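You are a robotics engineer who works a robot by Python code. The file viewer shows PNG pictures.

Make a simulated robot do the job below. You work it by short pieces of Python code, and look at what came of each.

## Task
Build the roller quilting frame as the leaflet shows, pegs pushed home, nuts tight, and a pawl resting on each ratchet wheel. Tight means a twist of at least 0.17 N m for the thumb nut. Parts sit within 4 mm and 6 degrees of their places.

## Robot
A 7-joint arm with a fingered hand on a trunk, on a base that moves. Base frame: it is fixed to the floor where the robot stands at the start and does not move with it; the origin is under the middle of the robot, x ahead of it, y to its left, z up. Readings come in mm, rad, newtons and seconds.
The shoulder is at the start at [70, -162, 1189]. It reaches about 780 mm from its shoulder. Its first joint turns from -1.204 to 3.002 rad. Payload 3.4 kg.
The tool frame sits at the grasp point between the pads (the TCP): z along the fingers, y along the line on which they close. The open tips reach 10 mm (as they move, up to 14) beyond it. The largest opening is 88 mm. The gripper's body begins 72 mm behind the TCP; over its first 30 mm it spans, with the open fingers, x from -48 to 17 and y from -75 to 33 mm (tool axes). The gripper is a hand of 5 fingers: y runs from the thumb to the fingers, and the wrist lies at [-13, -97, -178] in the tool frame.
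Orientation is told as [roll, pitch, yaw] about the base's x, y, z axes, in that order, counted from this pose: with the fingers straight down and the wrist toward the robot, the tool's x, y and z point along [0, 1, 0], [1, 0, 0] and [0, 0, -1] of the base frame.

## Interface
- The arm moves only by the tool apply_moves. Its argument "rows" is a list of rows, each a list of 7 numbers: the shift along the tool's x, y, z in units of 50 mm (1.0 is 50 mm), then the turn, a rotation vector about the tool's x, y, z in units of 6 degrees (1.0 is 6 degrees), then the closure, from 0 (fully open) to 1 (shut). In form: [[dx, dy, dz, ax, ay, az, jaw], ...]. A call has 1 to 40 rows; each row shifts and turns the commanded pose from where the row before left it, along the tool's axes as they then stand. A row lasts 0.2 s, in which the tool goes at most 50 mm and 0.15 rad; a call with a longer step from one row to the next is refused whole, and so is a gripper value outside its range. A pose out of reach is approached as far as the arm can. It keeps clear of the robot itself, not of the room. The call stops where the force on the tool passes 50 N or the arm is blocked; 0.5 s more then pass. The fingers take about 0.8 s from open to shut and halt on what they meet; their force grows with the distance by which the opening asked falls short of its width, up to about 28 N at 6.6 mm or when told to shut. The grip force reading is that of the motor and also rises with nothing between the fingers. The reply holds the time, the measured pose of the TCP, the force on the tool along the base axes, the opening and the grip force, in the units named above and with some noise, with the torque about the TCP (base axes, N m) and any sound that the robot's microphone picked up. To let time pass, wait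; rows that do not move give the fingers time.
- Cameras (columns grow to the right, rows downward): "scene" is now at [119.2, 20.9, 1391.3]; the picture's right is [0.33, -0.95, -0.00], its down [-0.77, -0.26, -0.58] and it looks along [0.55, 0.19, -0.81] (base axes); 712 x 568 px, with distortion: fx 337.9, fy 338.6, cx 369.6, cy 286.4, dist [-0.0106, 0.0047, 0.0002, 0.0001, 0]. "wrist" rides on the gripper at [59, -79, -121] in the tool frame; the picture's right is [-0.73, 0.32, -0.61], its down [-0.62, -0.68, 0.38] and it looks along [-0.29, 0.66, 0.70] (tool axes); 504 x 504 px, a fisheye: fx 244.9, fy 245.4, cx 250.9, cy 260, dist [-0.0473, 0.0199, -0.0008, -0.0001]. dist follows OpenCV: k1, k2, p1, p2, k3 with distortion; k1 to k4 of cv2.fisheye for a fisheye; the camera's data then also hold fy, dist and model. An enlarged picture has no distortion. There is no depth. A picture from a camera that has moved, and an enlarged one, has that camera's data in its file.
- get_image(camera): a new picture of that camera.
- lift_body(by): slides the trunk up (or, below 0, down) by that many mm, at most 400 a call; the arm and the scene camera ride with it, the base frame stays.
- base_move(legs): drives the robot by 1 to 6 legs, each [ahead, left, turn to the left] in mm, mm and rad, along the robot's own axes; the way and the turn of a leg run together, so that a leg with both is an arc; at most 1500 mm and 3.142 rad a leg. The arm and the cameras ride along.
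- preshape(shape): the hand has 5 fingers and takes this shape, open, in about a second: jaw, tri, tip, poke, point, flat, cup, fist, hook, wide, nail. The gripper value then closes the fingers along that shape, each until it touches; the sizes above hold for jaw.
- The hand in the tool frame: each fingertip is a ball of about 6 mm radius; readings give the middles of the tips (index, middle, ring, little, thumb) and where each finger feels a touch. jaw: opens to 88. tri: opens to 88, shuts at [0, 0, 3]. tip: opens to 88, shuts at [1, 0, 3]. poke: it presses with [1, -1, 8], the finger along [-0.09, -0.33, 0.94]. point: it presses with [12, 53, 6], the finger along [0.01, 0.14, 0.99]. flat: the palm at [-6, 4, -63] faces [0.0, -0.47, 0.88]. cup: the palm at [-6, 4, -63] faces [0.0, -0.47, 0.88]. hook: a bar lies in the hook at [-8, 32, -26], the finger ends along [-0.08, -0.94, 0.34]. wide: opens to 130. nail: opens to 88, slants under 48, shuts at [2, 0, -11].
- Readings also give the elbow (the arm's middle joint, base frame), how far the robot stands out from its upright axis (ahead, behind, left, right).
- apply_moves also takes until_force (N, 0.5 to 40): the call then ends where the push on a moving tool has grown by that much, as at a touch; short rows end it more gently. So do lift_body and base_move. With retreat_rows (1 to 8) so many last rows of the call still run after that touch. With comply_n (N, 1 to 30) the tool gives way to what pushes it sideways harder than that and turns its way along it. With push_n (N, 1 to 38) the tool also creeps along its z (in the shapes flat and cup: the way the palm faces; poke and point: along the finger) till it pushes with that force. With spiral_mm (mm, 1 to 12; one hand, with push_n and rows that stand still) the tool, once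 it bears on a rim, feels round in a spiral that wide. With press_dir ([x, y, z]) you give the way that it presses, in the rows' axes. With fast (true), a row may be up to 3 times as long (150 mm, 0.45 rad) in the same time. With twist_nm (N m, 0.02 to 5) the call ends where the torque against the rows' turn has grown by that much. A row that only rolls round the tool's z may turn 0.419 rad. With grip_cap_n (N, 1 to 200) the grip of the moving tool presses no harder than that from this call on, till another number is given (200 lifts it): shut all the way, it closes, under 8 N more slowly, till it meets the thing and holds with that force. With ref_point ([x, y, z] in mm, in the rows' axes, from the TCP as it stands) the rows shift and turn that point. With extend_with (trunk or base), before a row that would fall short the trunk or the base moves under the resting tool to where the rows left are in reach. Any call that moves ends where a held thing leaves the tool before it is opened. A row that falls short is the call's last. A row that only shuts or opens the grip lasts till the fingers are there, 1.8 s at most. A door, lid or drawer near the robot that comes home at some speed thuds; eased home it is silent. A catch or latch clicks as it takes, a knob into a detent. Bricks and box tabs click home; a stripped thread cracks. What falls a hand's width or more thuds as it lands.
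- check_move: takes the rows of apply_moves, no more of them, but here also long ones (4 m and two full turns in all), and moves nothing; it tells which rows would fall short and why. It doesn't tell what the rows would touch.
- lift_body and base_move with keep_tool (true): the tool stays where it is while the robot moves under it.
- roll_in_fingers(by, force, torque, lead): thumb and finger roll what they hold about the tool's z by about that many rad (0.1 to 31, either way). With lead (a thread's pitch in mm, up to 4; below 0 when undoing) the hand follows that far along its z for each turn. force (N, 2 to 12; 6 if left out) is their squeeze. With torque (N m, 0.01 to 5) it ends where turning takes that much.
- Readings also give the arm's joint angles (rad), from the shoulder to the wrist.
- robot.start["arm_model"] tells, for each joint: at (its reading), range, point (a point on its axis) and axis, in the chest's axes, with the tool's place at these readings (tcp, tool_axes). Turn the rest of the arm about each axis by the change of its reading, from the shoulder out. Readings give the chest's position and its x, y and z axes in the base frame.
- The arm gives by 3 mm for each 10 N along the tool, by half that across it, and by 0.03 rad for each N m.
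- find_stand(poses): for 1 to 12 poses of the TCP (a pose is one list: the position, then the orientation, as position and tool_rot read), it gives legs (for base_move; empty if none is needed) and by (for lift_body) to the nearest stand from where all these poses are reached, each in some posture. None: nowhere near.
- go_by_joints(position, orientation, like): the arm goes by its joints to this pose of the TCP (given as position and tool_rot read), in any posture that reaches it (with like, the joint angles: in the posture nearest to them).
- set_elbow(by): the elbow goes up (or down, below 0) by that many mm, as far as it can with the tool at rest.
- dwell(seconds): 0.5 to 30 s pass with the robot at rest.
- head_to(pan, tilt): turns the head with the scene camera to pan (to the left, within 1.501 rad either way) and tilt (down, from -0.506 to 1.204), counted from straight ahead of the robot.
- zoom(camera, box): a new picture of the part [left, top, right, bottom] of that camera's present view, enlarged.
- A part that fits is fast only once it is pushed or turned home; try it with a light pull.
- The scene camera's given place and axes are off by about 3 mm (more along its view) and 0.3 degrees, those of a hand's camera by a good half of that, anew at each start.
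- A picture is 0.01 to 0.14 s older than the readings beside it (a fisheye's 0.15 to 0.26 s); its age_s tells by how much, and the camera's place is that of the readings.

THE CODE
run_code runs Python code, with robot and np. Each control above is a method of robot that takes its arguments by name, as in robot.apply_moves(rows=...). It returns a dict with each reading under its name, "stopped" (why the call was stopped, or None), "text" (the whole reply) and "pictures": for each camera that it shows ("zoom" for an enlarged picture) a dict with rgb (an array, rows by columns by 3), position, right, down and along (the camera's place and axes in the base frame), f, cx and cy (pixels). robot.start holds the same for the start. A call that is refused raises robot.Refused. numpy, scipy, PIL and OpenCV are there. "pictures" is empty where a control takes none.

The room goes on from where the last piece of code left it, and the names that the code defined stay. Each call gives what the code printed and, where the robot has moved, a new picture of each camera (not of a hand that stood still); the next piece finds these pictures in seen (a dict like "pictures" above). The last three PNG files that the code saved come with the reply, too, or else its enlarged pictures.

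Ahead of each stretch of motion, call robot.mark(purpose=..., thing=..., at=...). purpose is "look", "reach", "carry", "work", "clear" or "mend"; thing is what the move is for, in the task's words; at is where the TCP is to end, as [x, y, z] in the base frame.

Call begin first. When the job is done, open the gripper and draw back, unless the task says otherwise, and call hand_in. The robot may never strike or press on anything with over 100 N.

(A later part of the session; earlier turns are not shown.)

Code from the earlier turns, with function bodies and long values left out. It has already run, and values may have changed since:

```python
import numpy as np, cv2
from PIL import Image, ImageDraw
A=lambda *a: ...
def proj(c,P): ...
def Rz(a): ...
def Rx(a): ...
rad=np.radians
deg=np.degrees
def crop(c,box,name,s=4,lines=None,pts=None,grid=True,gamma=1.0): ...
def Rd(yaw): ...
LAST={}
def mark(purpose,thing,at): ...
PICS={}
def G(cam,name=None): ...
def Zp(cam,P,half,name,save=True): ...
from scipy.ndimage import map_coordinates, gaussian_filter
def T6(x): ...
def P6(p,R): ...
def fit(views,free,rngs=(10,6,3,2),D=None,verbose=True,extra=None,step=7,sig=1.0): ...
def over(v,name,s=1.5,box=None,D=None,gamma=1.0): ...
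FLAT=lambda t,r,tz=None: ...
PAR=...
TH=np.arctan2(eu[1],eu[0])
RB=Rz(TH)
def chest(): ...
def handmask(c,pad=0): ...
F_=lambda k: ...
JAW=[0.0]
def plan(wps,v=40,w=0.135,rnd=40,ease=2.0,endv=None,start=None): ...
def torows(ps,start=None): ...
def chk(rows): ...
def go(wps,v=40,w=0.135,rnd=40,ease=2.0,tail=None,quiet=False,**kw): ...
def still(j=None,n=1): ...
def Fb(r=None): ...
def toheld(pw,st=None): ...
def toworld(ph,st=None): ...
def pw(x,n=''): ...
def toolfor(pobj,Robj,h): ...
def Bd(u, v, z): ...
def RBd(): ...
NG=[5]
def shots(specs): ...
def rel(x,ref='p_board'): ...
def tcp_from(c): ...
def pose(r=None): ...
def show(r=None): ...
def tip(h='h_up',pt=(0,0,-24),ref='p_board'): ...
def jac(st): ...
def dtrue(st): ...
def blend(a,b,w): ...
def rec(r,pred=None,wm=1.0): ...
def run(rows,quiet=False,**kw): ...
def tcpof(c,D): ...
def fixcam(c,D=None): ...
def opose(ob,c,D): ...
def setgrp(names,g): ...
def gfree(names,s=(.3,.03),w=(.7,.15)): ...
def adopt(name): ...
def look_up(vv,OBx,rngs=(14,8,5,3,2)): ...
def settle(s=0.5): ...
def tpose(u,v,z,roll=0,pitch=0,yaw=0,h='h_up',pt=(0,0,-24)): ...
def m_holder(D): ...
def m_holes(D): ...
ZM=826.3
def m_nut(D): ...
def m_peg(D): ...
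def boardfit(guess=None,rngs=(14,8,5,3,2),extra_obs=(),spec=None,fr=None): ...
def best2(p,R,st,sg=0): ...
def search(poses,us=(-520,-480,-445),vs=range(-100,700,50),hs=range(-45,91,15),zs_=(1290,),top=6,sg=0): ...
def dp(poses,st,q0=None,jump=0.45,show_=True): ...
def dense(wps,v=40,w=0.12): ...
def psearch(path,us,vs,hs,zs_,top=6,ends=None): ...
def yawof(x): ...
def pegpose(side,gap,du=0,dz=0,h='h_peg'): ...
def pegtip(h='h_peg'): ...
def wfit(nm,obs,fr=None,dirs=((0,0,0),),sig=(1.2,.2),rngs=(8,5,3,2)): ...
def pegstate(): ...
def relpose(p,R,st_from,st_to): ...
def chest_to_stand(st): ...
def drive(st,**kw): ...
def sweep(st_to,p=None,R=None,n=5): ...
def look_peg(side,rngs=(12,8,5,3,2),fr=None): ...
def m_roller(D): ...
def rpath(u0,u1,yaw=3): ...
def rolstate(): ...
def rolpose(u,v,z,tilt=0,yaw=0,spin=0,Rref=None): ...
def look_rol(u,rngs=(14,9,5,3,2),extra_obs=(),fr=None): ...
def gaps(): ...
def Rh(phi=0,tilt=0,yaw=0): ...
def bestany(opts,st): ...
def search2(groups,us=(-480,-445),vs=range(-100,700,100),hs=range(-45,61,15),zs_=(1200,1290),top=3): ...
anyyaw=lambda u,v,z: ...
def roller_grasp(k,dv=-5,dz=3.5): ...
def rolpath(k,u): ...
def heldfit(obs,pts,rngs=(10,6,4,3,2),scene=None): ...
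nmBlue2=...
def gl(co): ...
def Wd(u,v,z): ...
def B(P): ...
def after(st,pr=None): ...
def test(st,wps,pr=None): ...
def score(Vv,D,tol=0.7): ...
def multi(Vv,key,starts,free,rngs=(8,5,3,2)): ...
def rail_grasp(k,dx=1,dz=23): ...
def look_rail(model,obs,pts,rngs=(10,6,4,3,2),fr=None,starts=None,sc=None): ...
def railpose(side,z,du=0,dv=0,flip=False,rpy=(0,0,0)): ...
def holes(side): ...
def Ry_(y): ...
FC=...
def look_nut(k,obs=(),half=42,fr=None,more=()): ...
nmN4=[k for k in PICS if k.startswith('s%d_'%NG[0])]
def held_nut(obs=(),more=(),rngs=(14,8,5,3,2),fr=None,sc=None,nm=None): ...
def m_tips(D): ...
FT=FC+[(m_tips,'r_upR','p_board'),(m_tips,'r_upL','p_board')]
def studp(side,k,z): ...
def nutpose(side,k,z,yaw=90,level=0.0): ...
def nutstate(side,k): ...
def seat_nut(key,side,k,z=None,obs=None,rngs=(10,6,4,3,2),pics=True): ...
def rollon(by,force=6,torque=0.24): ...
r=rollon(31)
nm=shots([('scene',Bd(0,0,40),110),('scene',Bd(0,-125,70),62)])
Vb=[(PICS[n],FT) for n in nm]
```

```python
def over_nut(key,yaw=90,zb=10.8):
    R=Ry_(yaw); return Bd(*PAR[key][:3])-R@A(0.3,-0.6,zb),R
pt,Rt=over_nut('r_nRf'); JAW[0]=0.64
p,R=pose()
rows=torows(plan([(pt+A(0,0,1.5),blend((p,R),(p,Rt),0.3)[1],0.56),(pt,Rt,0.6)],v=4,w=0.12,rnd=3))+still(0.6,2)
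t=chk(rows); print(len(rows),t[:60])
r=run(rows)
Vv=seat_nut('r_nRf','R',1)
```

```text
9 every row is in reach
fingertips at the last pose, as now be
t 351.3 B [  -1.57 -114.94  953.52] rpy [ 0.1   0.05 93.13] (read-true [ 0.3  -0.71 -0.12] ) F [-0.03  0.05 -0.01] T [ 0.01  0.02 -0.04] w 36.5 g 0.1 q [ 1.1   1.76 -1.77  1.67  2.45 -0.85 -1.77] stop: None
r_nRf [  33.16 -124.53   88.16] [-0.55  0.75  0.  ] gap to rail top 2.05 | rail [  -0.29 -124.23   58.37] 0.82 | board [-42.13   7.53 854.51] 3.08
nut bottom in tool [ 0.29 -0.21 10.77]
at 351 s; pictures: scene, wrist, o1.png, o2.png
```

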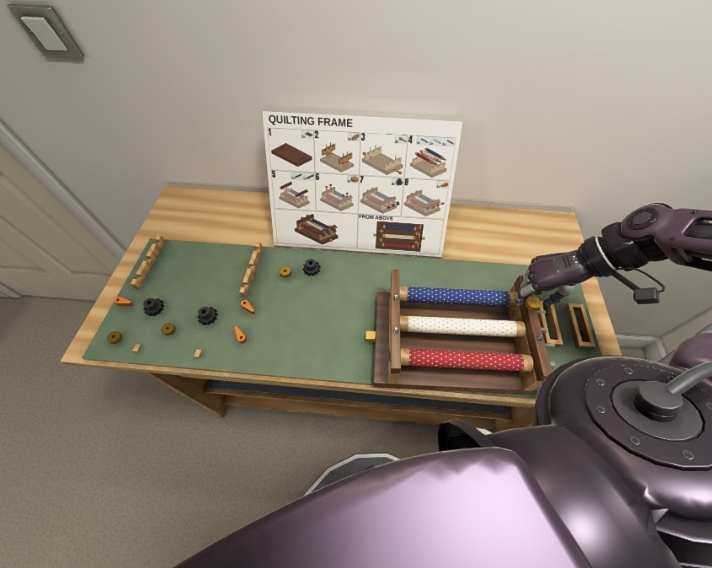

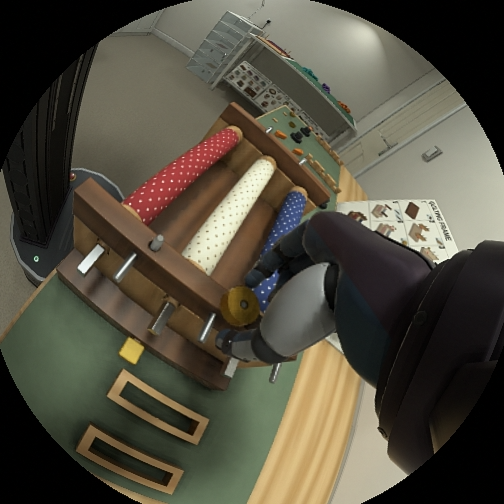

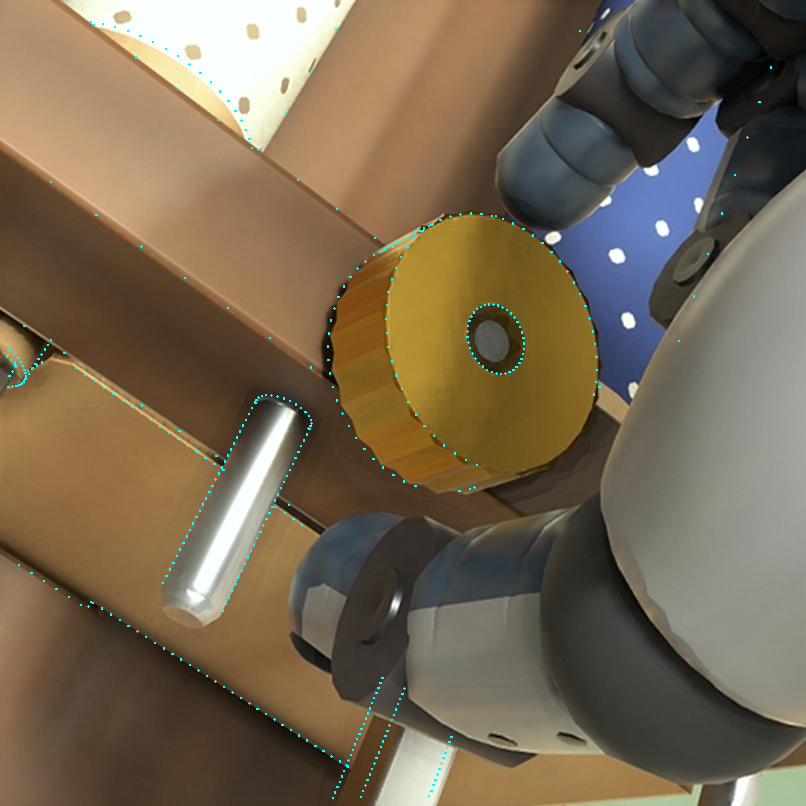

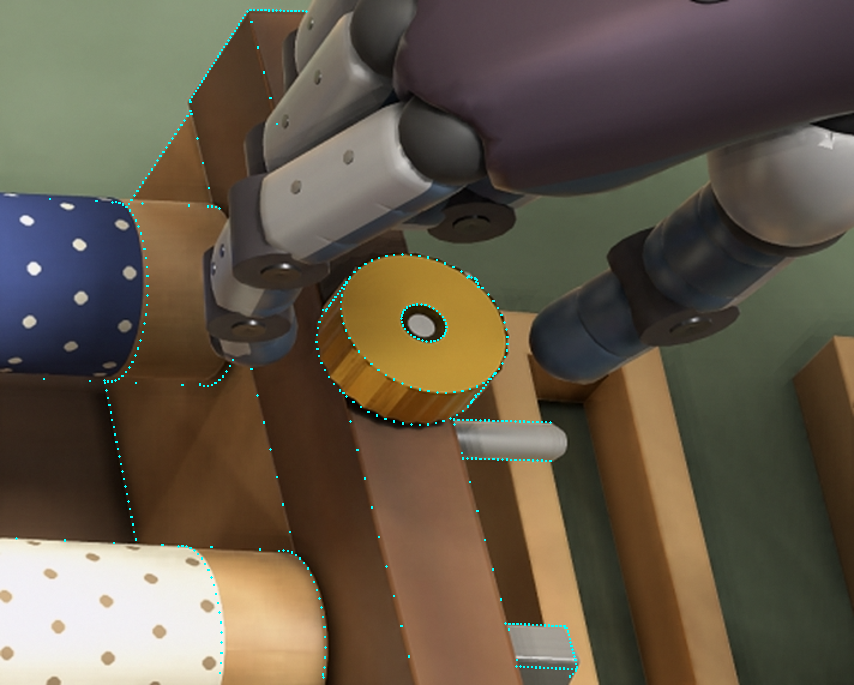

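```python
r=robot.roll_in_fingers(by=9.5,force=7,lead=1.0); rec(r); show(); print(LAST['fingertips'])
Vv=seat_nut('r_nRf','R',1,z=87,rngs=(16,10,6,4,3,2))
```

```text
t 395.0 B [  -3.34 -111.72  953.31] rpy [ 0.1  -0.23 45.12] (read-true [-0.25  0.05 -0.11] ) F [ 0.07  0.8  -0.78] T [-0.01  0.    0.  ] w 28.7 g 0.1 q [ 0.73  1.9  -1.64  2.01  2.47 -0.06 -1.13] stop: it turns too hard, or the strokes slip, at about 0.38 N m
    {'fingers rolled': 4.014, 'strokes': 6}
[[-0.1, 18.5, 3.0], [-7.1, -3.2, -39.6], [-21.1, -6.1, -46.7], [-30.0, -7.9, -52.6], [-1.0, -19.6, 2.2]]
r_nRf [  33.35 -124.54   88.12] [-0.33  0.32  0.  ] gap to rail top 2.01 | rail [  -0.22 -124.08   58.36] 0.54 | board [-42.     7.21 854.52] 3.13
nut bottom in tool [-4.95 -2.63 10.36]
at 395 s; pictures: scene, wrist, o1.png, o2.png
```

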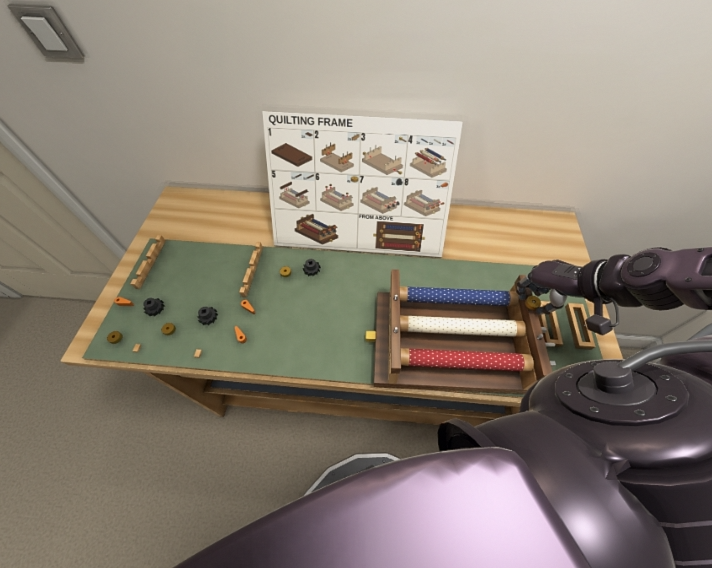

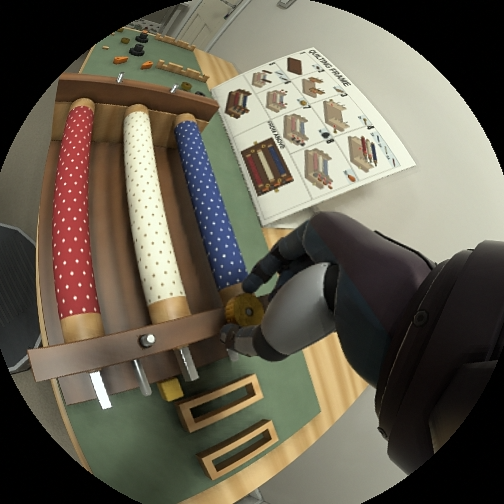

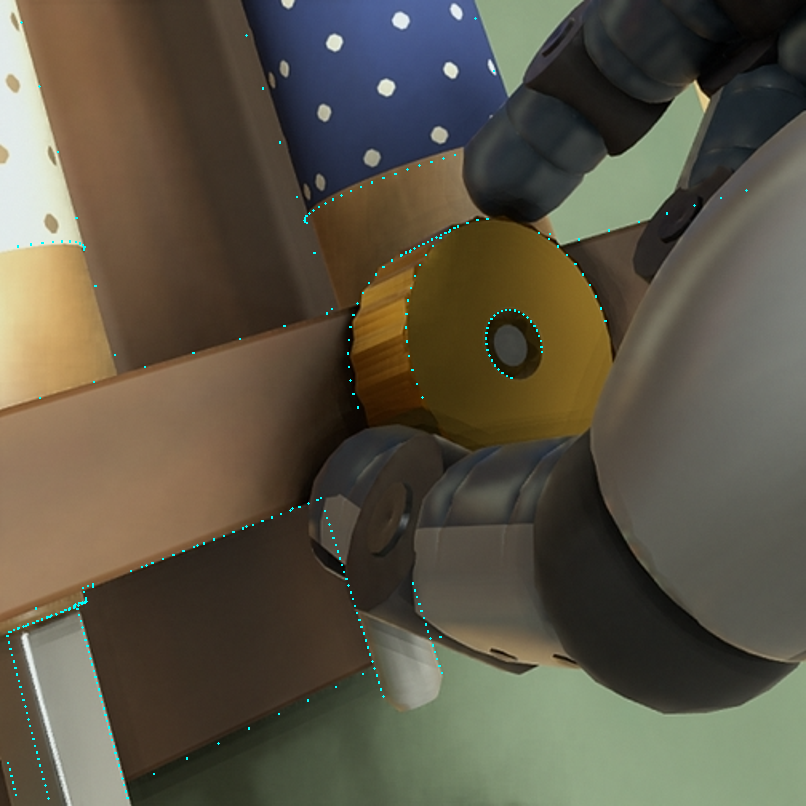

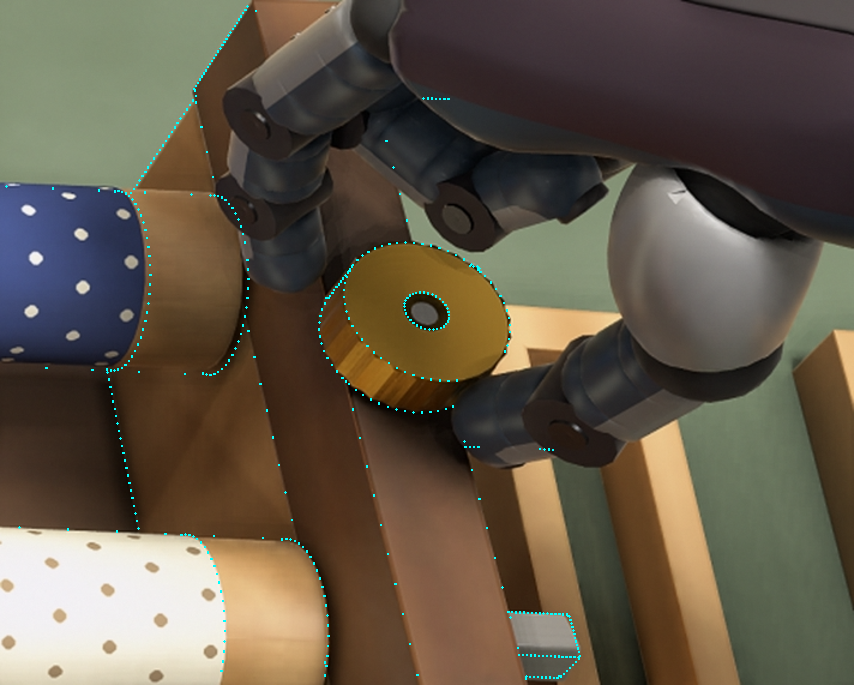

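```python
print(r['text'][-330:])
D=dict(PAR); D['p_n4']=PAR['p_n4'].copy(); D['p_n4'][:3]=Wd(103.14,243.41,827.5)
obs=[(m_nut,'p_n4')]+FC[:8]
D['p_board']=P6(Wd(-40.65,8.71,854.51),Rz(TH+rad(3.55)))
Vn=[(PICS[k],obs) for k in (nmN4[0],nmN4[1],nmN4[2],nmN4[5])]
fit(Vn,{'p_n4':[1,1,2,0,0,0],'nut':[.1,.5,.1],**gfree(nmN4,w=(1,.12))},rngs=(8,5,3,2),step=4,D=D)
over(Vn[2],'o1',s=1.3,D=D)
cs=G('scene'); a=Zp('scene',Wd(96,395,832),14,'x2')
crop(cs,(300,130,440,260),'x3',s=6)
```

```text
, heading: [126.3, 106.7, 0.739]
stands out: [311.0, 261.0, 261.0, 537.0]
chest position: [128.7, 104.5, 1284.1]
chest axes: [[0.74, 0.6726, 0.0005], [-0.6726, 0.74, 0.0026], [0.0014, -0.0022, 1.0]]
head pan, tilt: [-0.421, 1.002]
fingers rolled: 4.014
strokes: 6
stopped: it turns too hard, or the strokes slip, at about 0.38 N m
p_n4 [102.72 243.34 827.64] rpy [0. 0. 0.] +- [0.45 0.22 0.75] [0. 0. 0.]
nut [12.34  9.67  3.35] +- [0.04 0.18 0.05]
g_71w [-0.72  0.02 -0.39] [ 0.   -0.01 -0.03] +- [0.28 0.17 0.37] [0.11 0.11 0.09]
g_71s [-0.2   0.01 -0.03] [0.01 0.02 0.01] +- [0.24 0.22 0.28] [0.02 0.02 0.02]
n,med [(170, 0.33), (134, 0.18), (147, 0.27), (691, 0.52)]
at 395 s; pictures: o1.png, x2.png, x3.png
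```

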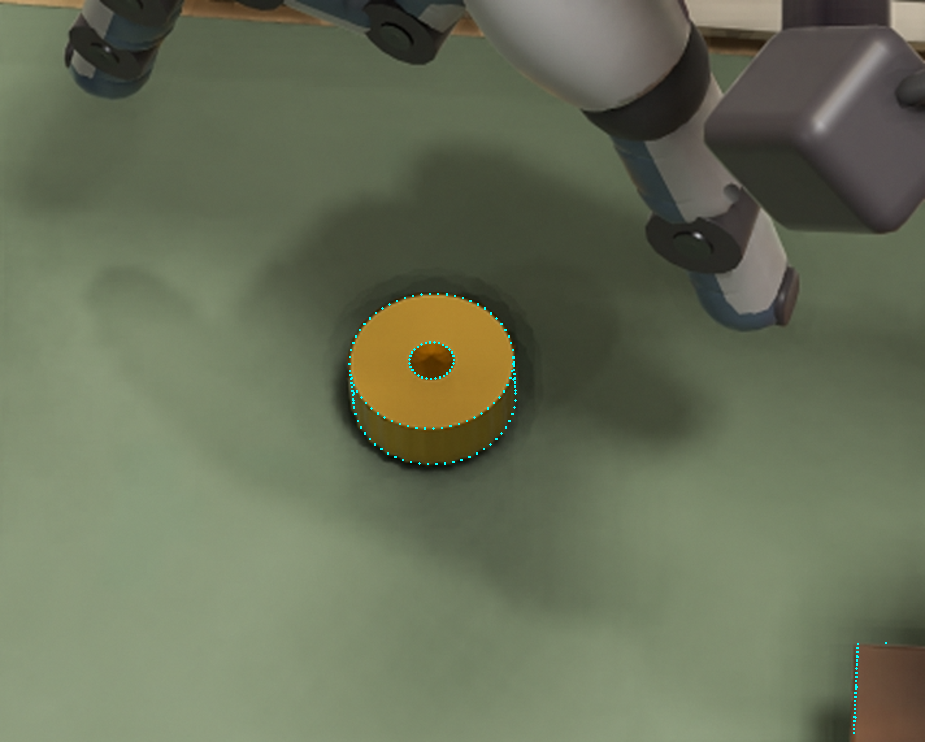

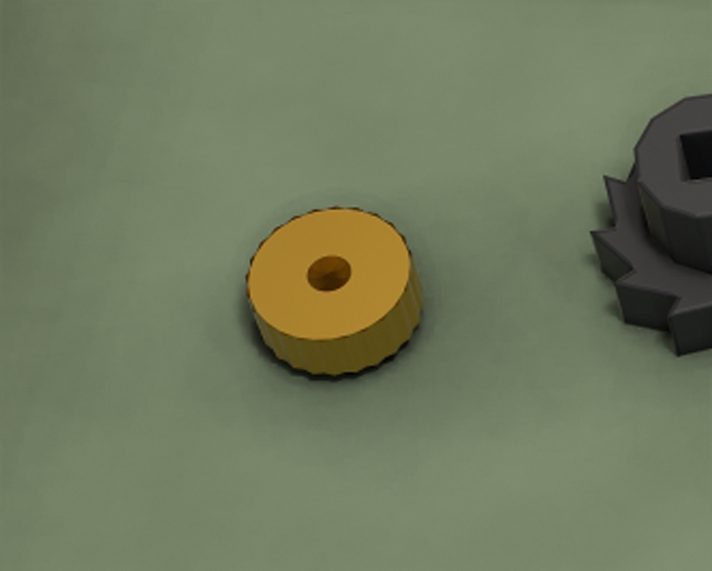

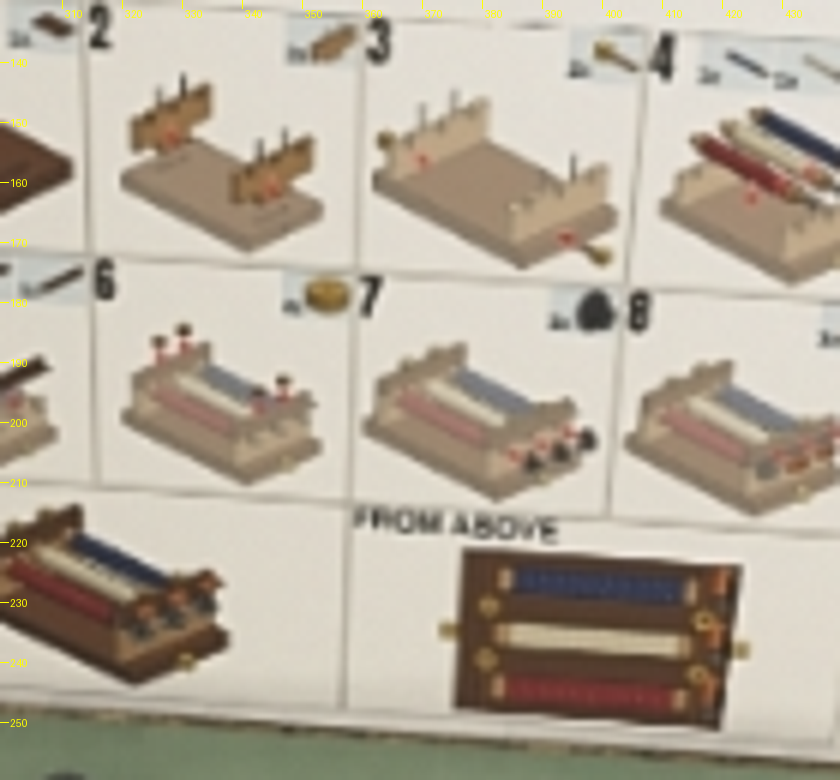

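```python
P3=A([(-100,-133,86),(-100,-117,86),(100,-133,86),(100,-117,86),(-100,117,86),(-100,133,86),(100,117,86),(100,133,86),(-100,-160,0),(-100,-160,-28),(-100,160,0),(-100,160,-28),(100,-160,0),(-100,-133,0)])
P2=A([(580,687),(556,668),(880,577),(860,560),(184,403),(158,384),(520,290),(497,271),(597,889),(590,944),(98,557),(93,619),(888,777),(560,862)])
M=[]
for X,x in zip(P3/100,P2/500):
    Xh=np.r_[X,1]; M+=[np.r_[Xh,0,0,0,0,-x[0]*Xh],np.r_[0,0,0,0,Xh,-x[1]*Xh]]
PL8=np.linalg.svd(A(M))[2][-1].reshape(3,4)
def prj8(X): y=PL8@np.r_[A(X)/100,1]; return y[:2]/y[2]*500
print('residual px',np.round([np.linalg.norm(prj8(X)-x) for X,x in zip(P3,P2)],1))
for (u_,v_),x in zip([(-33,125),(33,125),(-33,-125),(33,-125)],[(287,326),(399,288),(673,614),(773,576)]):
    zs=np.arange(90,105,.1); e=[np.linalg.norm(prj8((u_,v_,z_))-x) for z_ in zs]; print('nut top z in leaflet',round(zs[np.argmin(e)],1),'miss px',round(min(e),1))
I=Image.fromarray(PICS['leaf8']['rgb']).resize((1008,1008),Image.BICUBIC).rotate(38); s_=3; box=(230,240,480,400); J=I.crop(box).resize((750,480),Image.BICUBIC); Dr=ImageDraw.Draw(J)
for u_ in(-33,33):
    for z_,col in((98.1,(0,255,255)),(88.1,(255,0,255))):
        for an in np.linspace(0,2*np.pi,40):
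            x,y=(prj8((u_+12.5*np.cos(an),125+12.5*np.sin(an),z_))-box[:2])*s_; Dr.ellipse([x-1,y-1,x+1,y+1],fill=col)
J.save('x1.png')
```

```text
residual px [1.2 1.5 0.9 1.  1.2 1.3 1.6 0.9 0.7 0.5 2.  1.  1.1 1.3]
nut top z in leaflet 98.3 miss px 1.0
nut top z in leaflet 98.5 miss px 1.0
nut top z in leaflet 98.3 miss px 1.2
nut top z in leaflet 99.2 miss px 1.2
at 395 s; pictures: x1.png
```

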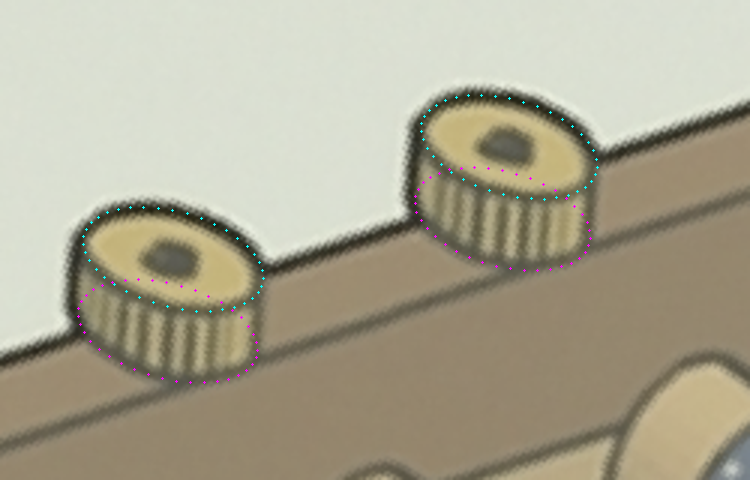

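```python
NUTS=[(m_nut,'r_nRf','p_board')]; FT=FC+NUTS+[(m_tips,'r_upR','p_board'),(m_tips,'r_upL','p_board')]
ZK=ZM+1.8   # height of the knurled rim's lower edge on the mat
for k in('p_n1','p_n2','p_n3'): PAR[k][2]=ZK; PAR[k][:3]+=RB@A(-0.5,0,0)
JAW[0]=0.67
p,R=pose(); pn=PAR['p_n3'][:3]; Rn=Rd(70)
rows=still(0.52,1); JAW[0]=0.52
ps=plan([(p+A(0,0,42),R,0.52),(Bd(60,150,140),Rd(62),0.52),(pn+RB@A(-12,-35,120),Rn,0.52),(pn+A(0,0,52),Rn,0.52)],v=42,rnd=[22,60,50])
rows2=torows(ps)+still(0.52,2); JAW[0]=0.67
print([B(q_).round(0).tolist() for q_,_,_ in ps[::2]])
t=chk(rows+rows2+[[0,0,0.84,0,0,0,.6]]); print(len(rows2),t[:200])
if t.startswith('every row'):
    mark('clear','thumb nut',p+A(0,0,42)); r=run(rows)
    if LAST['width']>36:
        mark('reach','thumb nut',pn+A(0,0,11)); r=run(rows2)
```

```text
[[-4.0, -110.0, 964.0], [-1.0, -62.0, 995.0], [3.0, 20.0, 995.0], [7.0, 101.0, 995.0], [19.0, 181.0, 988.0], [45.0, 257.0, 972.0], [73.0, 331.0, 954.0], [91.0, 382.0, 905.0], [95.0, 395.0, 880.0]]
19 every row is in reach
fingertips at the last pose, as now bent (base frame): [[607.0, 505.0, 835.0], [611.0, 483.0, 878.0], [625.0, 478.0, 885.0], [633.0, 475.0, 890.0], [603.0, 466.0, 836.0]]
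t 395.8 B [  -3.55 -110.16  953.04] rpy [ 0.08 -0.21 45.08] (read-true [-0.02 -1.41  0.16] ) F [ 0.04 -0.08 -0.2 ] T [-0.01  0.05  0.01] w 41.1 g 0.1 q [ 0.73  1.9  -1.64  2.01  2.47 -0.06 -1.13] stop: None
t 401.2 B [ 96.26 394.41 880.15] rpy [ 0.16 -0.21 70.14] (read-true [ 0.12  0.13 -0.95] ) F [-0.28 -0.03 -0.11] T [-0.01 -0.01  0.  ] w 41.0 g 0.0 q [ 1.    0.35 -1.29  1.01  1.15 -0.7  -0.09] stop: None
at 401 s; pictures: scene, wrist
```

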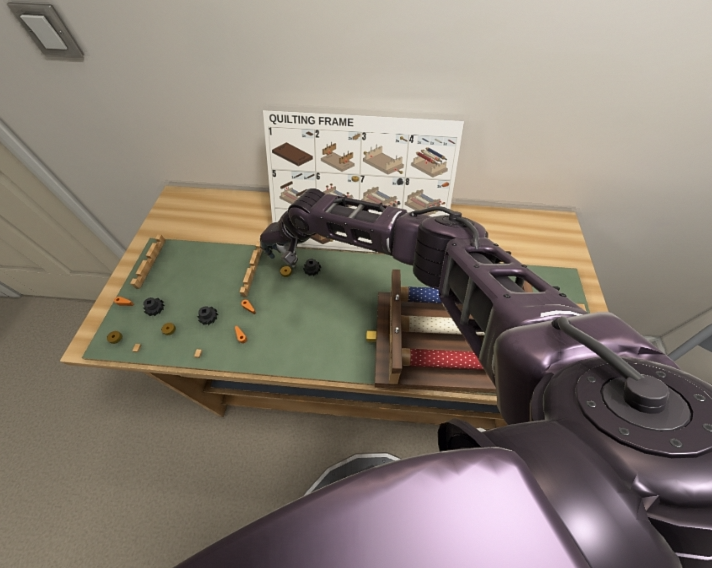

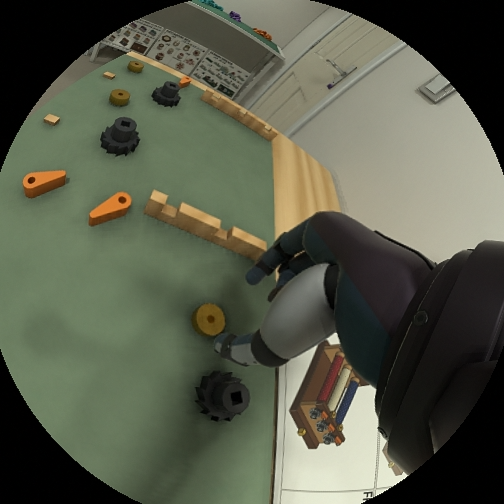

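```python
Vv=look_nut('p_n3',[],fr={'p_n3':[.6,.6,.3,0,0,0]},more=[('wrist',Wd(114,337,838),42),('scene',Wd(114,337,836),30),('wrist',Wd(-12,458,832),36),('wrist',Wd(-80,455,832),36),('wrist',Wd(-35,537,838),32),('scene',Wd(-40,480,832),45)])
nmN3=[k for k in PICS if k.startswith('s%d_'%NG[0])]
def rectify(c,centre,z,half=30,s=12,gamma=0.6):
    cc=fixcam(c); g=np.arange(-half,half,1/s); Uu,Vv_=np.meshgrid(-g,-g,indexing='ij')
    P=Wd(centre[0],centre[1],z)+Uu[...,None]*RB[:,0]+Vv_[...,None]*RB[:,1]; uv=proj(cc,P)
    im=np.stack([map_coordinates(c['rgb'][...,k].astype(float),[uv[...,1],uv[...,0]],order=1) for k in range(3)],-1)
    I=Image.fromarray((255*(im/255)**gamma).astype(np.uint8)); Dr=ImageDraw.Draw(I)
    for t_ in range(-half,half,10):
        Dr.line([((t_+half)*s,0),((t_+half)*s,10)],fill=(255,255,0)); Dr.text(((t_+half)*s+2,10),'%d'%(centre[1]-t_),fill=(255,255,0))
        Dr.line([(0,(t_+half)*s),(10,(t_+half)*s)],fill=(255,255,0)); Dr.text((12,(t_+half)*s-5),'%d'%(centre[0]-t_),fill=(255,255,0))
    return I
def side(*Is):
    J=Image.new('RGB',(sum(i.width for i in Is),max(i.height for i in Is))); x=0
    for i in Is: J.paste(i,(x,0)); x+=i.width
    return J
side(rectify(PICS[nmN3[3]],(114,337),ZM+10,s=10),rectify(PICS[nmN4[3]],(114,337),ZM+10,s=10)).save('x1.png')
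side(rectify(PICS[nmN3[3]],(114,337),ZM+24,s=10),rectify(PICS[nmN4[3]],(114,337),ZM+24,s=10)).save('x2.png')
side(rectify(PICS[nmN3[5]],(-10,455),ZM+12,s=10),rectify(PICS[nmBlue2[3]],(-10,455),ZM+12,s=10)).save('x3.png')
```

```text
p_n3 [ 95.15 394.19 828.03] rpy [0. 0. 0.] +- [0.39 0.39 0.28] [0. 0. 0.]
g_83w [0.16 1.51 0.33] [ 0.02  0.   -0.  ] +- [0.42 0.42 0.48] [0.12 0.12 0.12]
g_83s [0.   0.06 0.04] [ 0.01 -0.    0.  ] +- [0.28 0.28 0.29] [0.03 0.02 0.03]
n,med [(41, 0.4), (130, 0.25), (75, 0.46), (51, 0.27)]
tcp [ 96.73 395.85 880.47] nut in tool [ 0.77 -2.31 52.44]
at 401 s; pictures: x1.png, x2.png, x3.png
```

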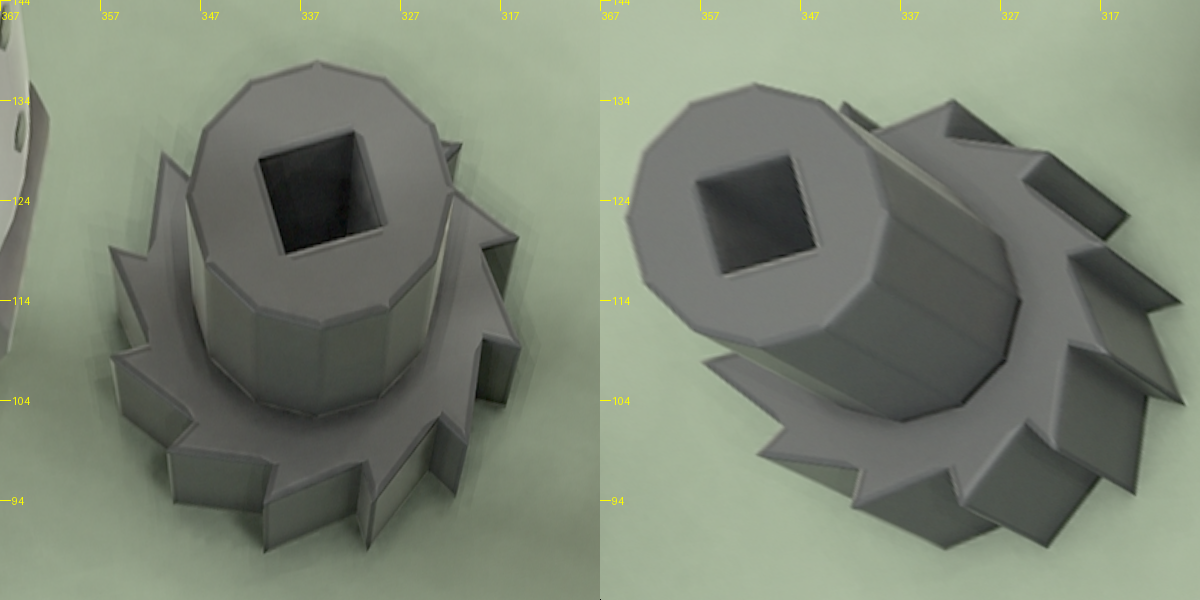

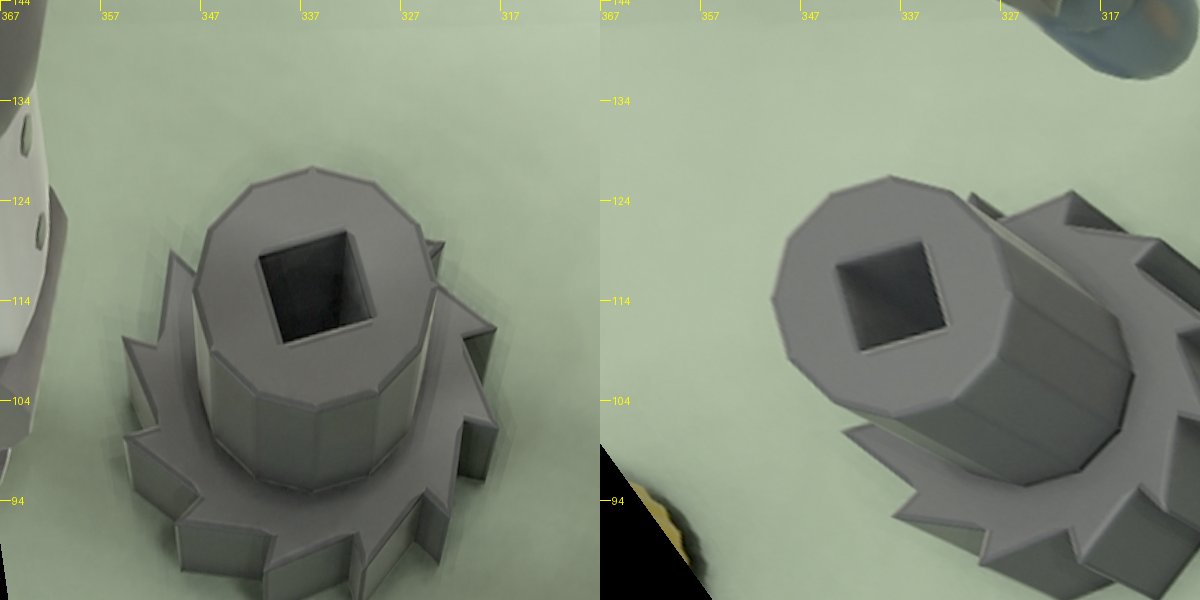

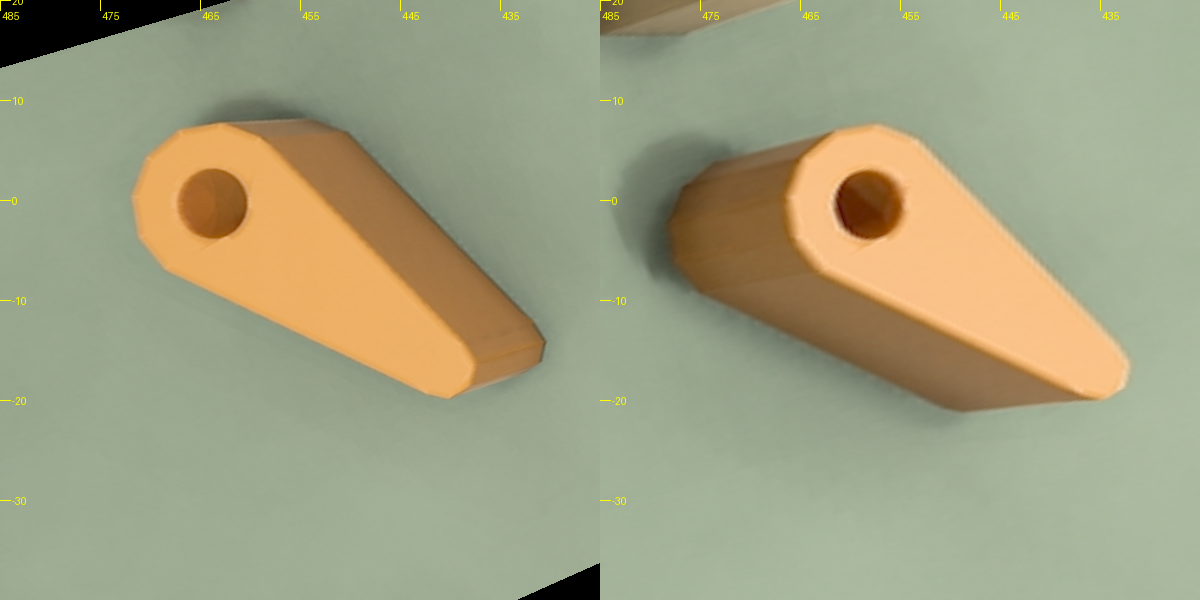

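```python
def pick_nut(k,Rn,target,lift=38):
    pn=PAR[k][:3].copy(); c0=pn-Rn@A(0.4,-0.4,11.2)
    rows=torows(plan([(c0+A(0,0,18),Rn,0.56),(c0,Rn,0.62)],v=13,rnd=8))+still(0.62,1)+still(1,1)
    r=run(rows,grip_cap_n=7); tc=LAST.get('touch'); print(LAST['fingertips'])
    ok=(not r['stopped']) and tc and tc[0] is not None and tc[4] is not None and LAST['width']>12 and abs(LAST['fingertips'][0][1]-LAST['fingertips'][4][1])>27
    if not ok: print('no hold'); return False
    q,Q=T6(toheld(PAR[k])); PAR['h_nut']=P6(q+A(0,0,-.3),Rx(np.pi)); print(q)
    p,R=pose(); mark('carry','thumb nut',target)
    go([(p+A(0,0,lift),R,1)],v=10,tail=still(1,2)); print(LAST['fingertips']); return True
if pick_nut('p_n3',Rd(70),studp('R',-1,102)): Vv=held_nut()
```

```text
t 404.0 B [ 95.58 394.22 839.19] rpy [ 0.    0.02 70.02] (read-true [-0.44 -0.64 -0.39] ) F [0.14 0.57 2.  ] T [ 0.05 -0.05  0.04] w 21.6 g 7.1 q [ 0.95  0.28 -1.28  0.84  1.2  -0.62 -0.23] stop: None
    {'touch': [[1.5, 15.8, 5.5], None, None, None, [0.9, -10.5, 2.5]]}
[[1.0, 17.3, 2.5], [-6.9, -2.5, -42.1], [-21.2, -5.8, -47.5], [-29.6, -7.0, -53.9], [-0.3, -14.5, 2.2]]
[ 0.39 -0.17 11.16]
t 406.0 B [ 95.44 394.07 877.09] rpy [ 0.01  0.05 70.04] (read-true [-0.56 -0.74 -0.39] ) F [ 0.08  0.07 -0.6 ] T [ 0.   -0.03 -0.01] w 19.7 g 6.8 q [ 1.01  0.35 -1.32  1.01  1.15 -0.69 -0.08] stop: None
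    {'touch': [[0.2, 12.6, 2.9], None, None, None, [0.1, -10.1, 2.7]]}
[[-0.1, 16.7, 2.5], [-6.4, -1.8, -49.5], [-21.0, -4.5, -56.2], [-31.6, -5.5, -58.8], [-0.8, -13.5, 2.2]]
h_nut [ 0.2   1.04 10.46  3.12  0.   -0.01] +- [0.32 0.55 0.66 0.02 0.   0.02]
g_84w [0. 0. 0.] [ 0. -0.  0.] +- [1. 1. 1.] [0.12 0.12 0.12]
g_84s [0. 0. 0.] [0. 0. 0.] +- [0.3 0.3 0.3] [0.03 0.03 0.03]
n,med [(29, 0.56), (81, 0.41)]
nut bottom in tool [ 0.2   1.04 10.46] top leans toward x,y (deg) [-0.23 -1.19]
at 406 s; pictures: scene, wrist, o1.png, o2.png
```

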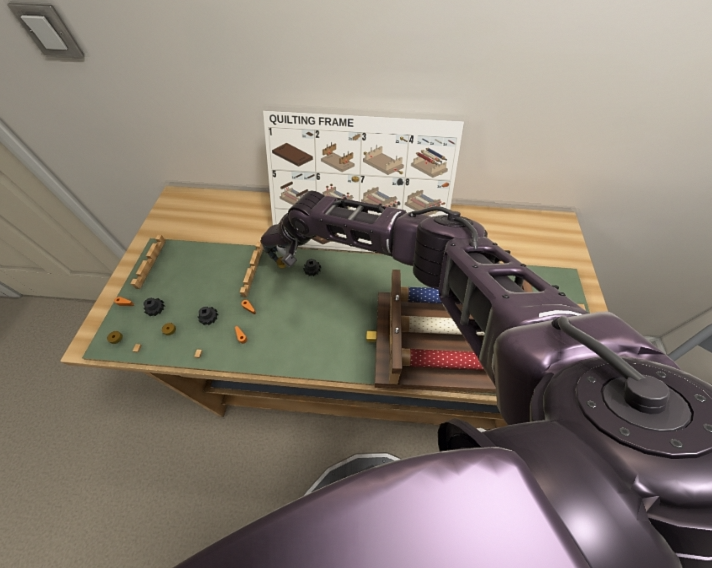

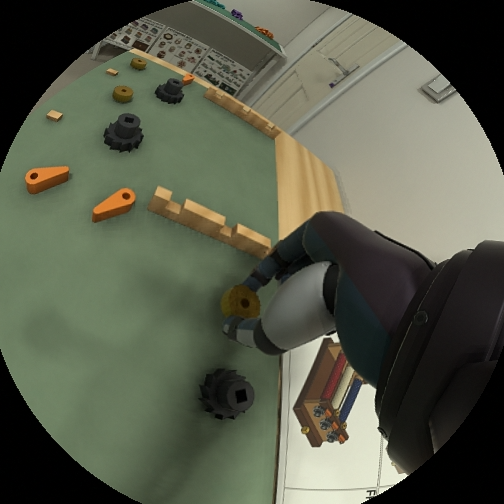

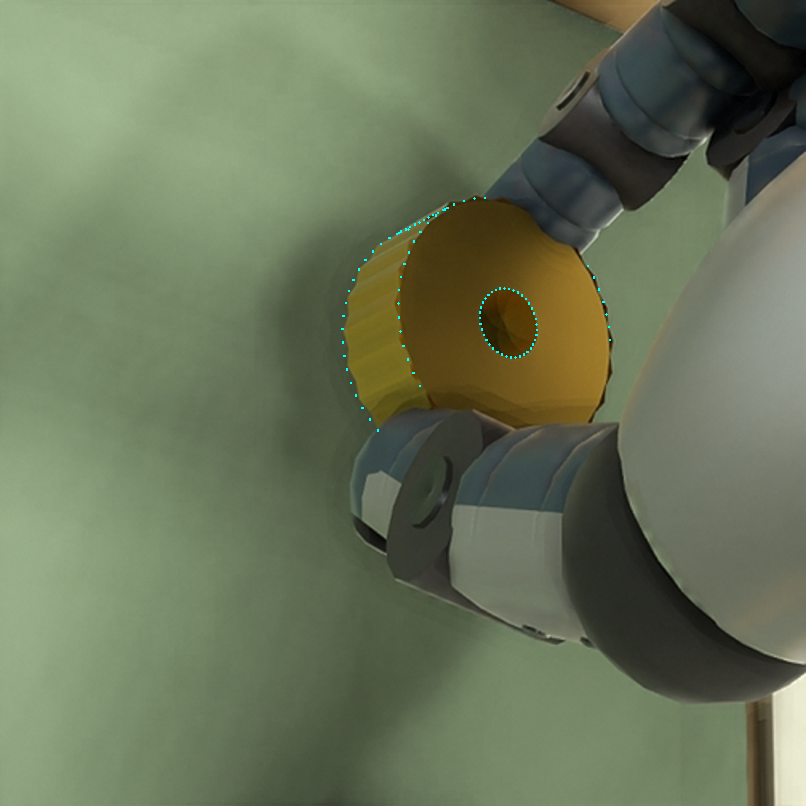

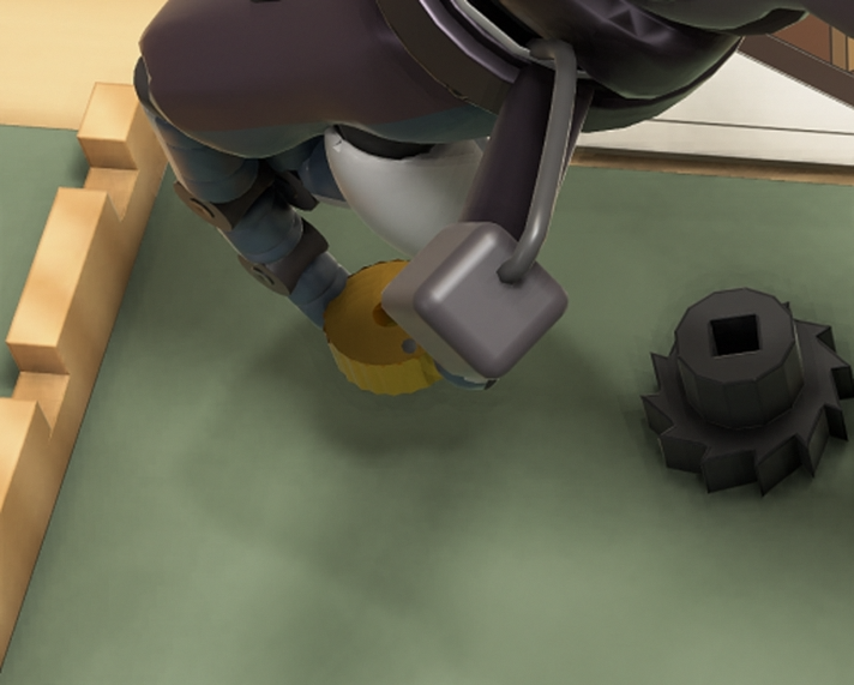

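```python
p,R=pose(); ph,Rq=nutpose('R',-1,107,yaw=88)
wps=[(p+RB@A(-20,-45,112),R,1),(Bd(25,125,142),blend((p,R),(p,Rq),0.4)[1],1),(ph+A(0,0,24),Rq,1),(ph,Rq,1)]
ps=plan(wps,v=40,w=0.125,rnd=[55,60,22],ease=3); rows=torows(ps)+still(1,2)
print([B(q_).round(0).tolist() for q_,_,_ in ps[::2]])
t=chk(rows+[[0,0,.4,0,0,0,1],[0,0,0,0,0,-3,1],[0,0,0,0,0,4,1],[0,0,0,0,0,4,1]]); print(len(rows),t[:200])
if t.startswith('every row'):
    r=run(rows); print(LAST['fingertips'])
    Vv=held_nut(FT,more=[('scene',Bd(0,-125,70),62)],sc=studp('R',-1,100)); print(nutstate('R',-1))
```

```text
[[94.0, 391.0, 884.0], [86.0, 372.0, 931.0], [65.0, 326.0, 985.0], [33.0, 257.0, 992.0], [1.0, 188.0, 995.0], [-25.0, 115.0, 996.0], [-40.0, 40.0, 996.0], [-53.0, -36.0, 996.0], [-64.0, -100.0, 996.0], [-68.0, -120.0, 977.0]]
22 every row is in reach
fingertips at the last pose, as now bent (base frame): [[556.0, -37.0, 951.0], [557.0, -56.0, 1003.0], [570.0, -62.0, 1009.0], [579.0, -65.0, 1013.0], [547.0, -65.0, 952.0]]
t 411.5 B [ -69.52 -119.96  973.25] rpy [-0.14  0.2  91.07] (read-true [-0.76  0.29  0.05] ) F [ 0.32  0.27 -0.53] T [ 0.03  0.   -0.02] w 19.7 g 7.1 q [ 1.06  2.   -1.79  1.96  2.4  -0.75 -1.74] stop: None
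    {'touch': [[0.5, 11.5, 2.9], None, None, None, [0.5, -9.4, 2.4]]}
[[-0.1, 16.7, 2.5], [-6.4, -1.8, -49.5], [-21.0, -4.5, -56.2], [-31.6, -5.5, -58.8], [-1.8, -15.7, 1.9]]
h_nut [-0.89  0.78 11.22  3.12  0.    0.03] +- [0.13 0.18 0.22 0.01 0.   0.01]
g_85w [-2.01 -0.86  0.96] [-0.04  0.04 -0.08] +- [0.11 0.15 0.26] [0.06 0.06 0.05]
g_85s [-0.12  0.11 -0.09] [0.02 0.01 0.  ] +- [0.23 0.23 0.25] [0.02 0.02 0.02]
n,med [(785, 0.45), (389, 0.68), (414, 0.34), (646, 0.37)]
nut bottom in tool [-0.89  0.78 11.22] top leans toward x,y (deg) [ 0.97 -1.12]
(array([ -2.65,  -0.31, 108.27]), array([-1.1 , -0.86]))
at 411 s; pictures: scene, wrist, o1.png, o2.png
```

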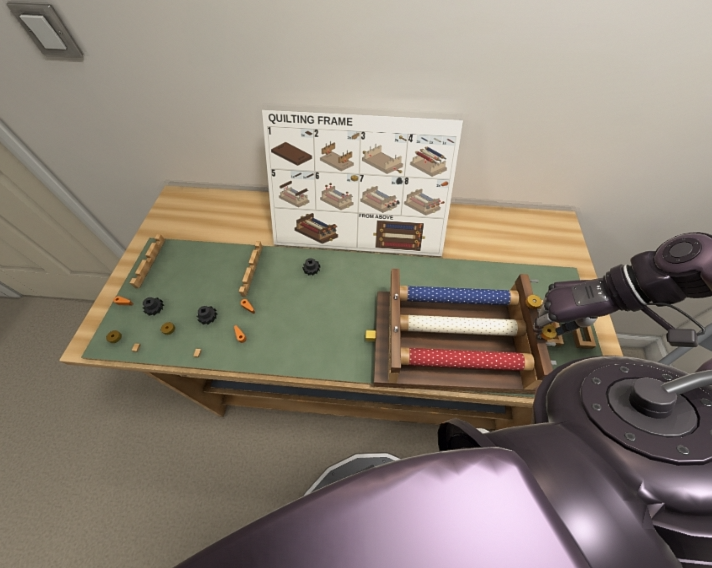

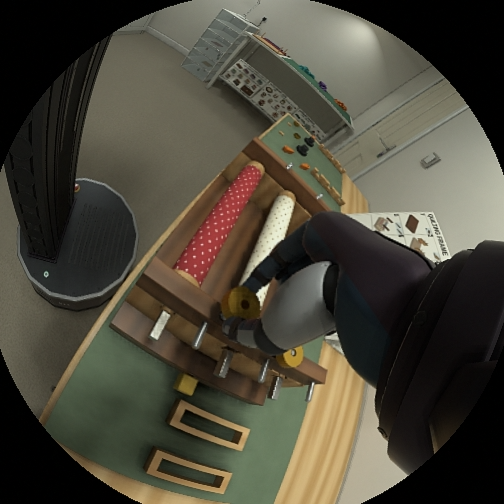

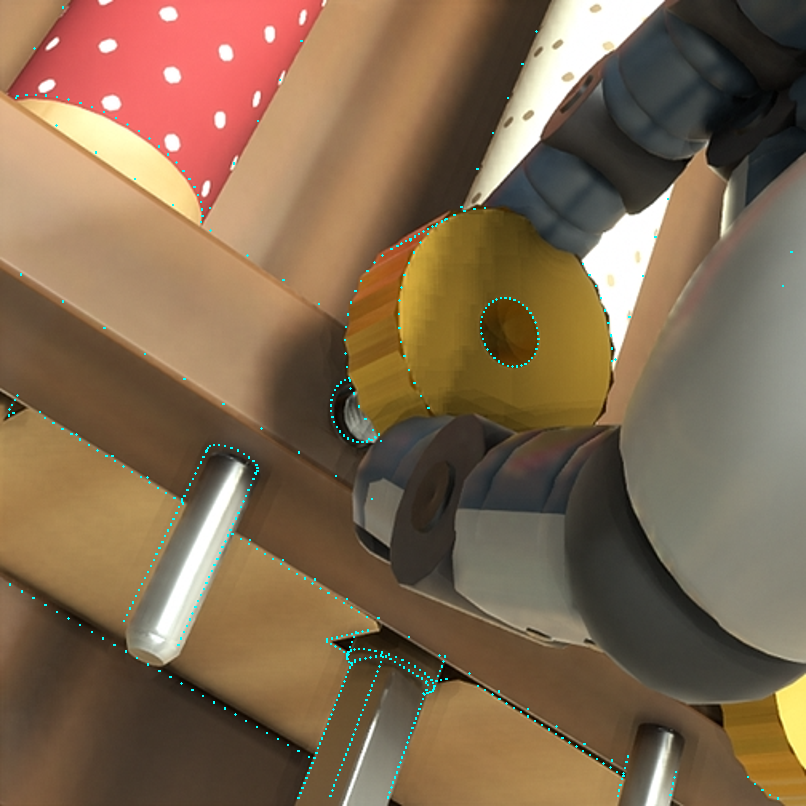

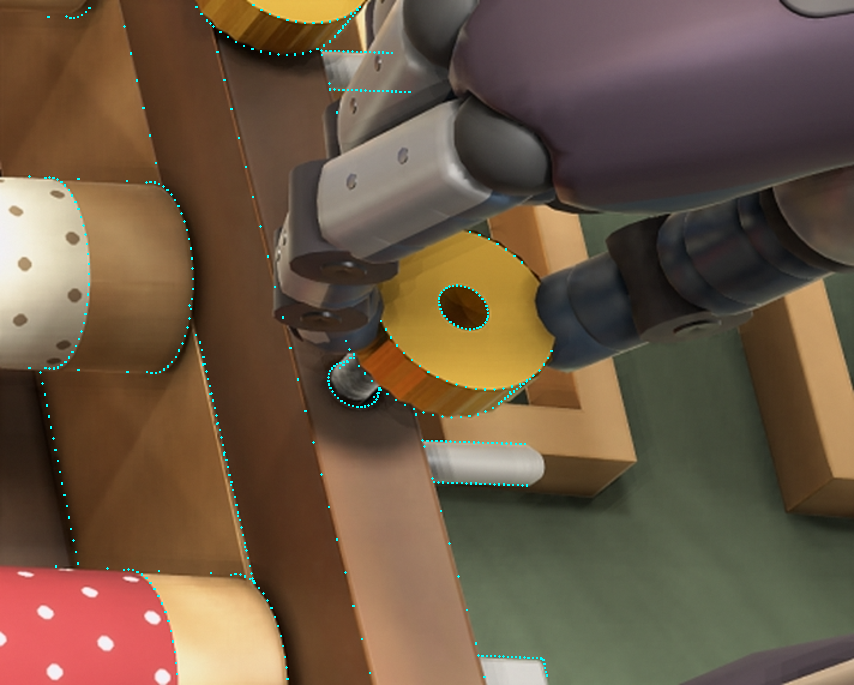

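```python
def set_nut(side_,k,yaw,d=(0,0)):
    off=RBd()@A(d[0],d[1],0); a=nutpose(side_,k,101.5,yaw); b=nutpose(side_,k,89.3,yaw)
    ps=plan([(a[0]+off,a[1],1)],v=4,ease=1)+[(a[0]+off+(b[0]-a[0])*f,b[1],1) for f in np.r_[np.linspace(0,.62,6)[1:],np.linspace(.62,1,8)[1:]]]
    r=run(torows(ps),until_force=2.2); settle(0.5); show()
    Vv=held_nut(FT,more=[('scene',Bd(0,125 if side_=='L' else -125,70),62)],sc=studp(side_,k,100),rngs=(10,6,4,3,2)); print(nutstate(side_,k)); return Vv
Vv=set_nut('R',-1,88,(0.5,0))
```

```text
t 414.8 B [ -67.21 -119.91  956.95] rpy [-0.19  0.3  91.09] (read-true [ 0.19  0.15 -0.05] ) F [-0.4   1.01 -1.3 ] T [-0.01  0.01 -0.03] w 20.5 g 6.8 q [ 1.07  1.95 -1.84  1.92  2.41 -0.71 -1.78] stop: stopped in row 14: the force on the tool changed by as much as was asked; the commanded pose now lies on the row's line, as far along as the tool got
    {'touch': [[0.0, 13.4, 3.1], None, None, None, [0.4, -10.2, 1.6]], 'stopped in row 14': "the force on the tool changed by as much as was asked; the commanded pose now lies on the row's line, as far along as the tool got"}
t 415.3 B [ -67.21 -119.91  956.95] rpy [-0.19  0.3  91.09] (read-true [0.13 0.37 0.05] ) F [-0.03 -0.01 -1.65] T [-0.02 -0.03 -0.02] w 20.5 g 6.5 q [ 1.07  1.95 -1.84  1.93  2.41 -0.71 -1.77] stop: None
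    {'touch': [[-0.2, 12.2, 3.6], None, None, None, [0.5, -10.0, 2.2]]}
h_nut [-0.33  0.8  11.44  3.13  0.    0.01] +- [0.13 0.18 0.2  0.01 0.   0.01]
g_86w [-0.73  0.57 -0.08] [ 0.07 -0.05 -0.11] +- [0.09 0.13 0.22] [0.06 0.07 0.05]
g_86s [ 0.02  0.21 -0.05] [ 0.02 -0.    0.  ] +- [0.23 0.23 0.25] [0.02 0.02 0.02]
n,med [(741, 0.42), (376, 0.5), (349, 0.37), (582, 0.35)]
nut bottom in tool [-0.33  0.8  11.44] top leans toward x,y (deg) [ 0.29 -0.59]
(array([ 0.74,  0.69, 90.7 ]), array([-0.57, -0.33]))
at 415 s; pictures: scene, wrist, o1.png, o2.png
```

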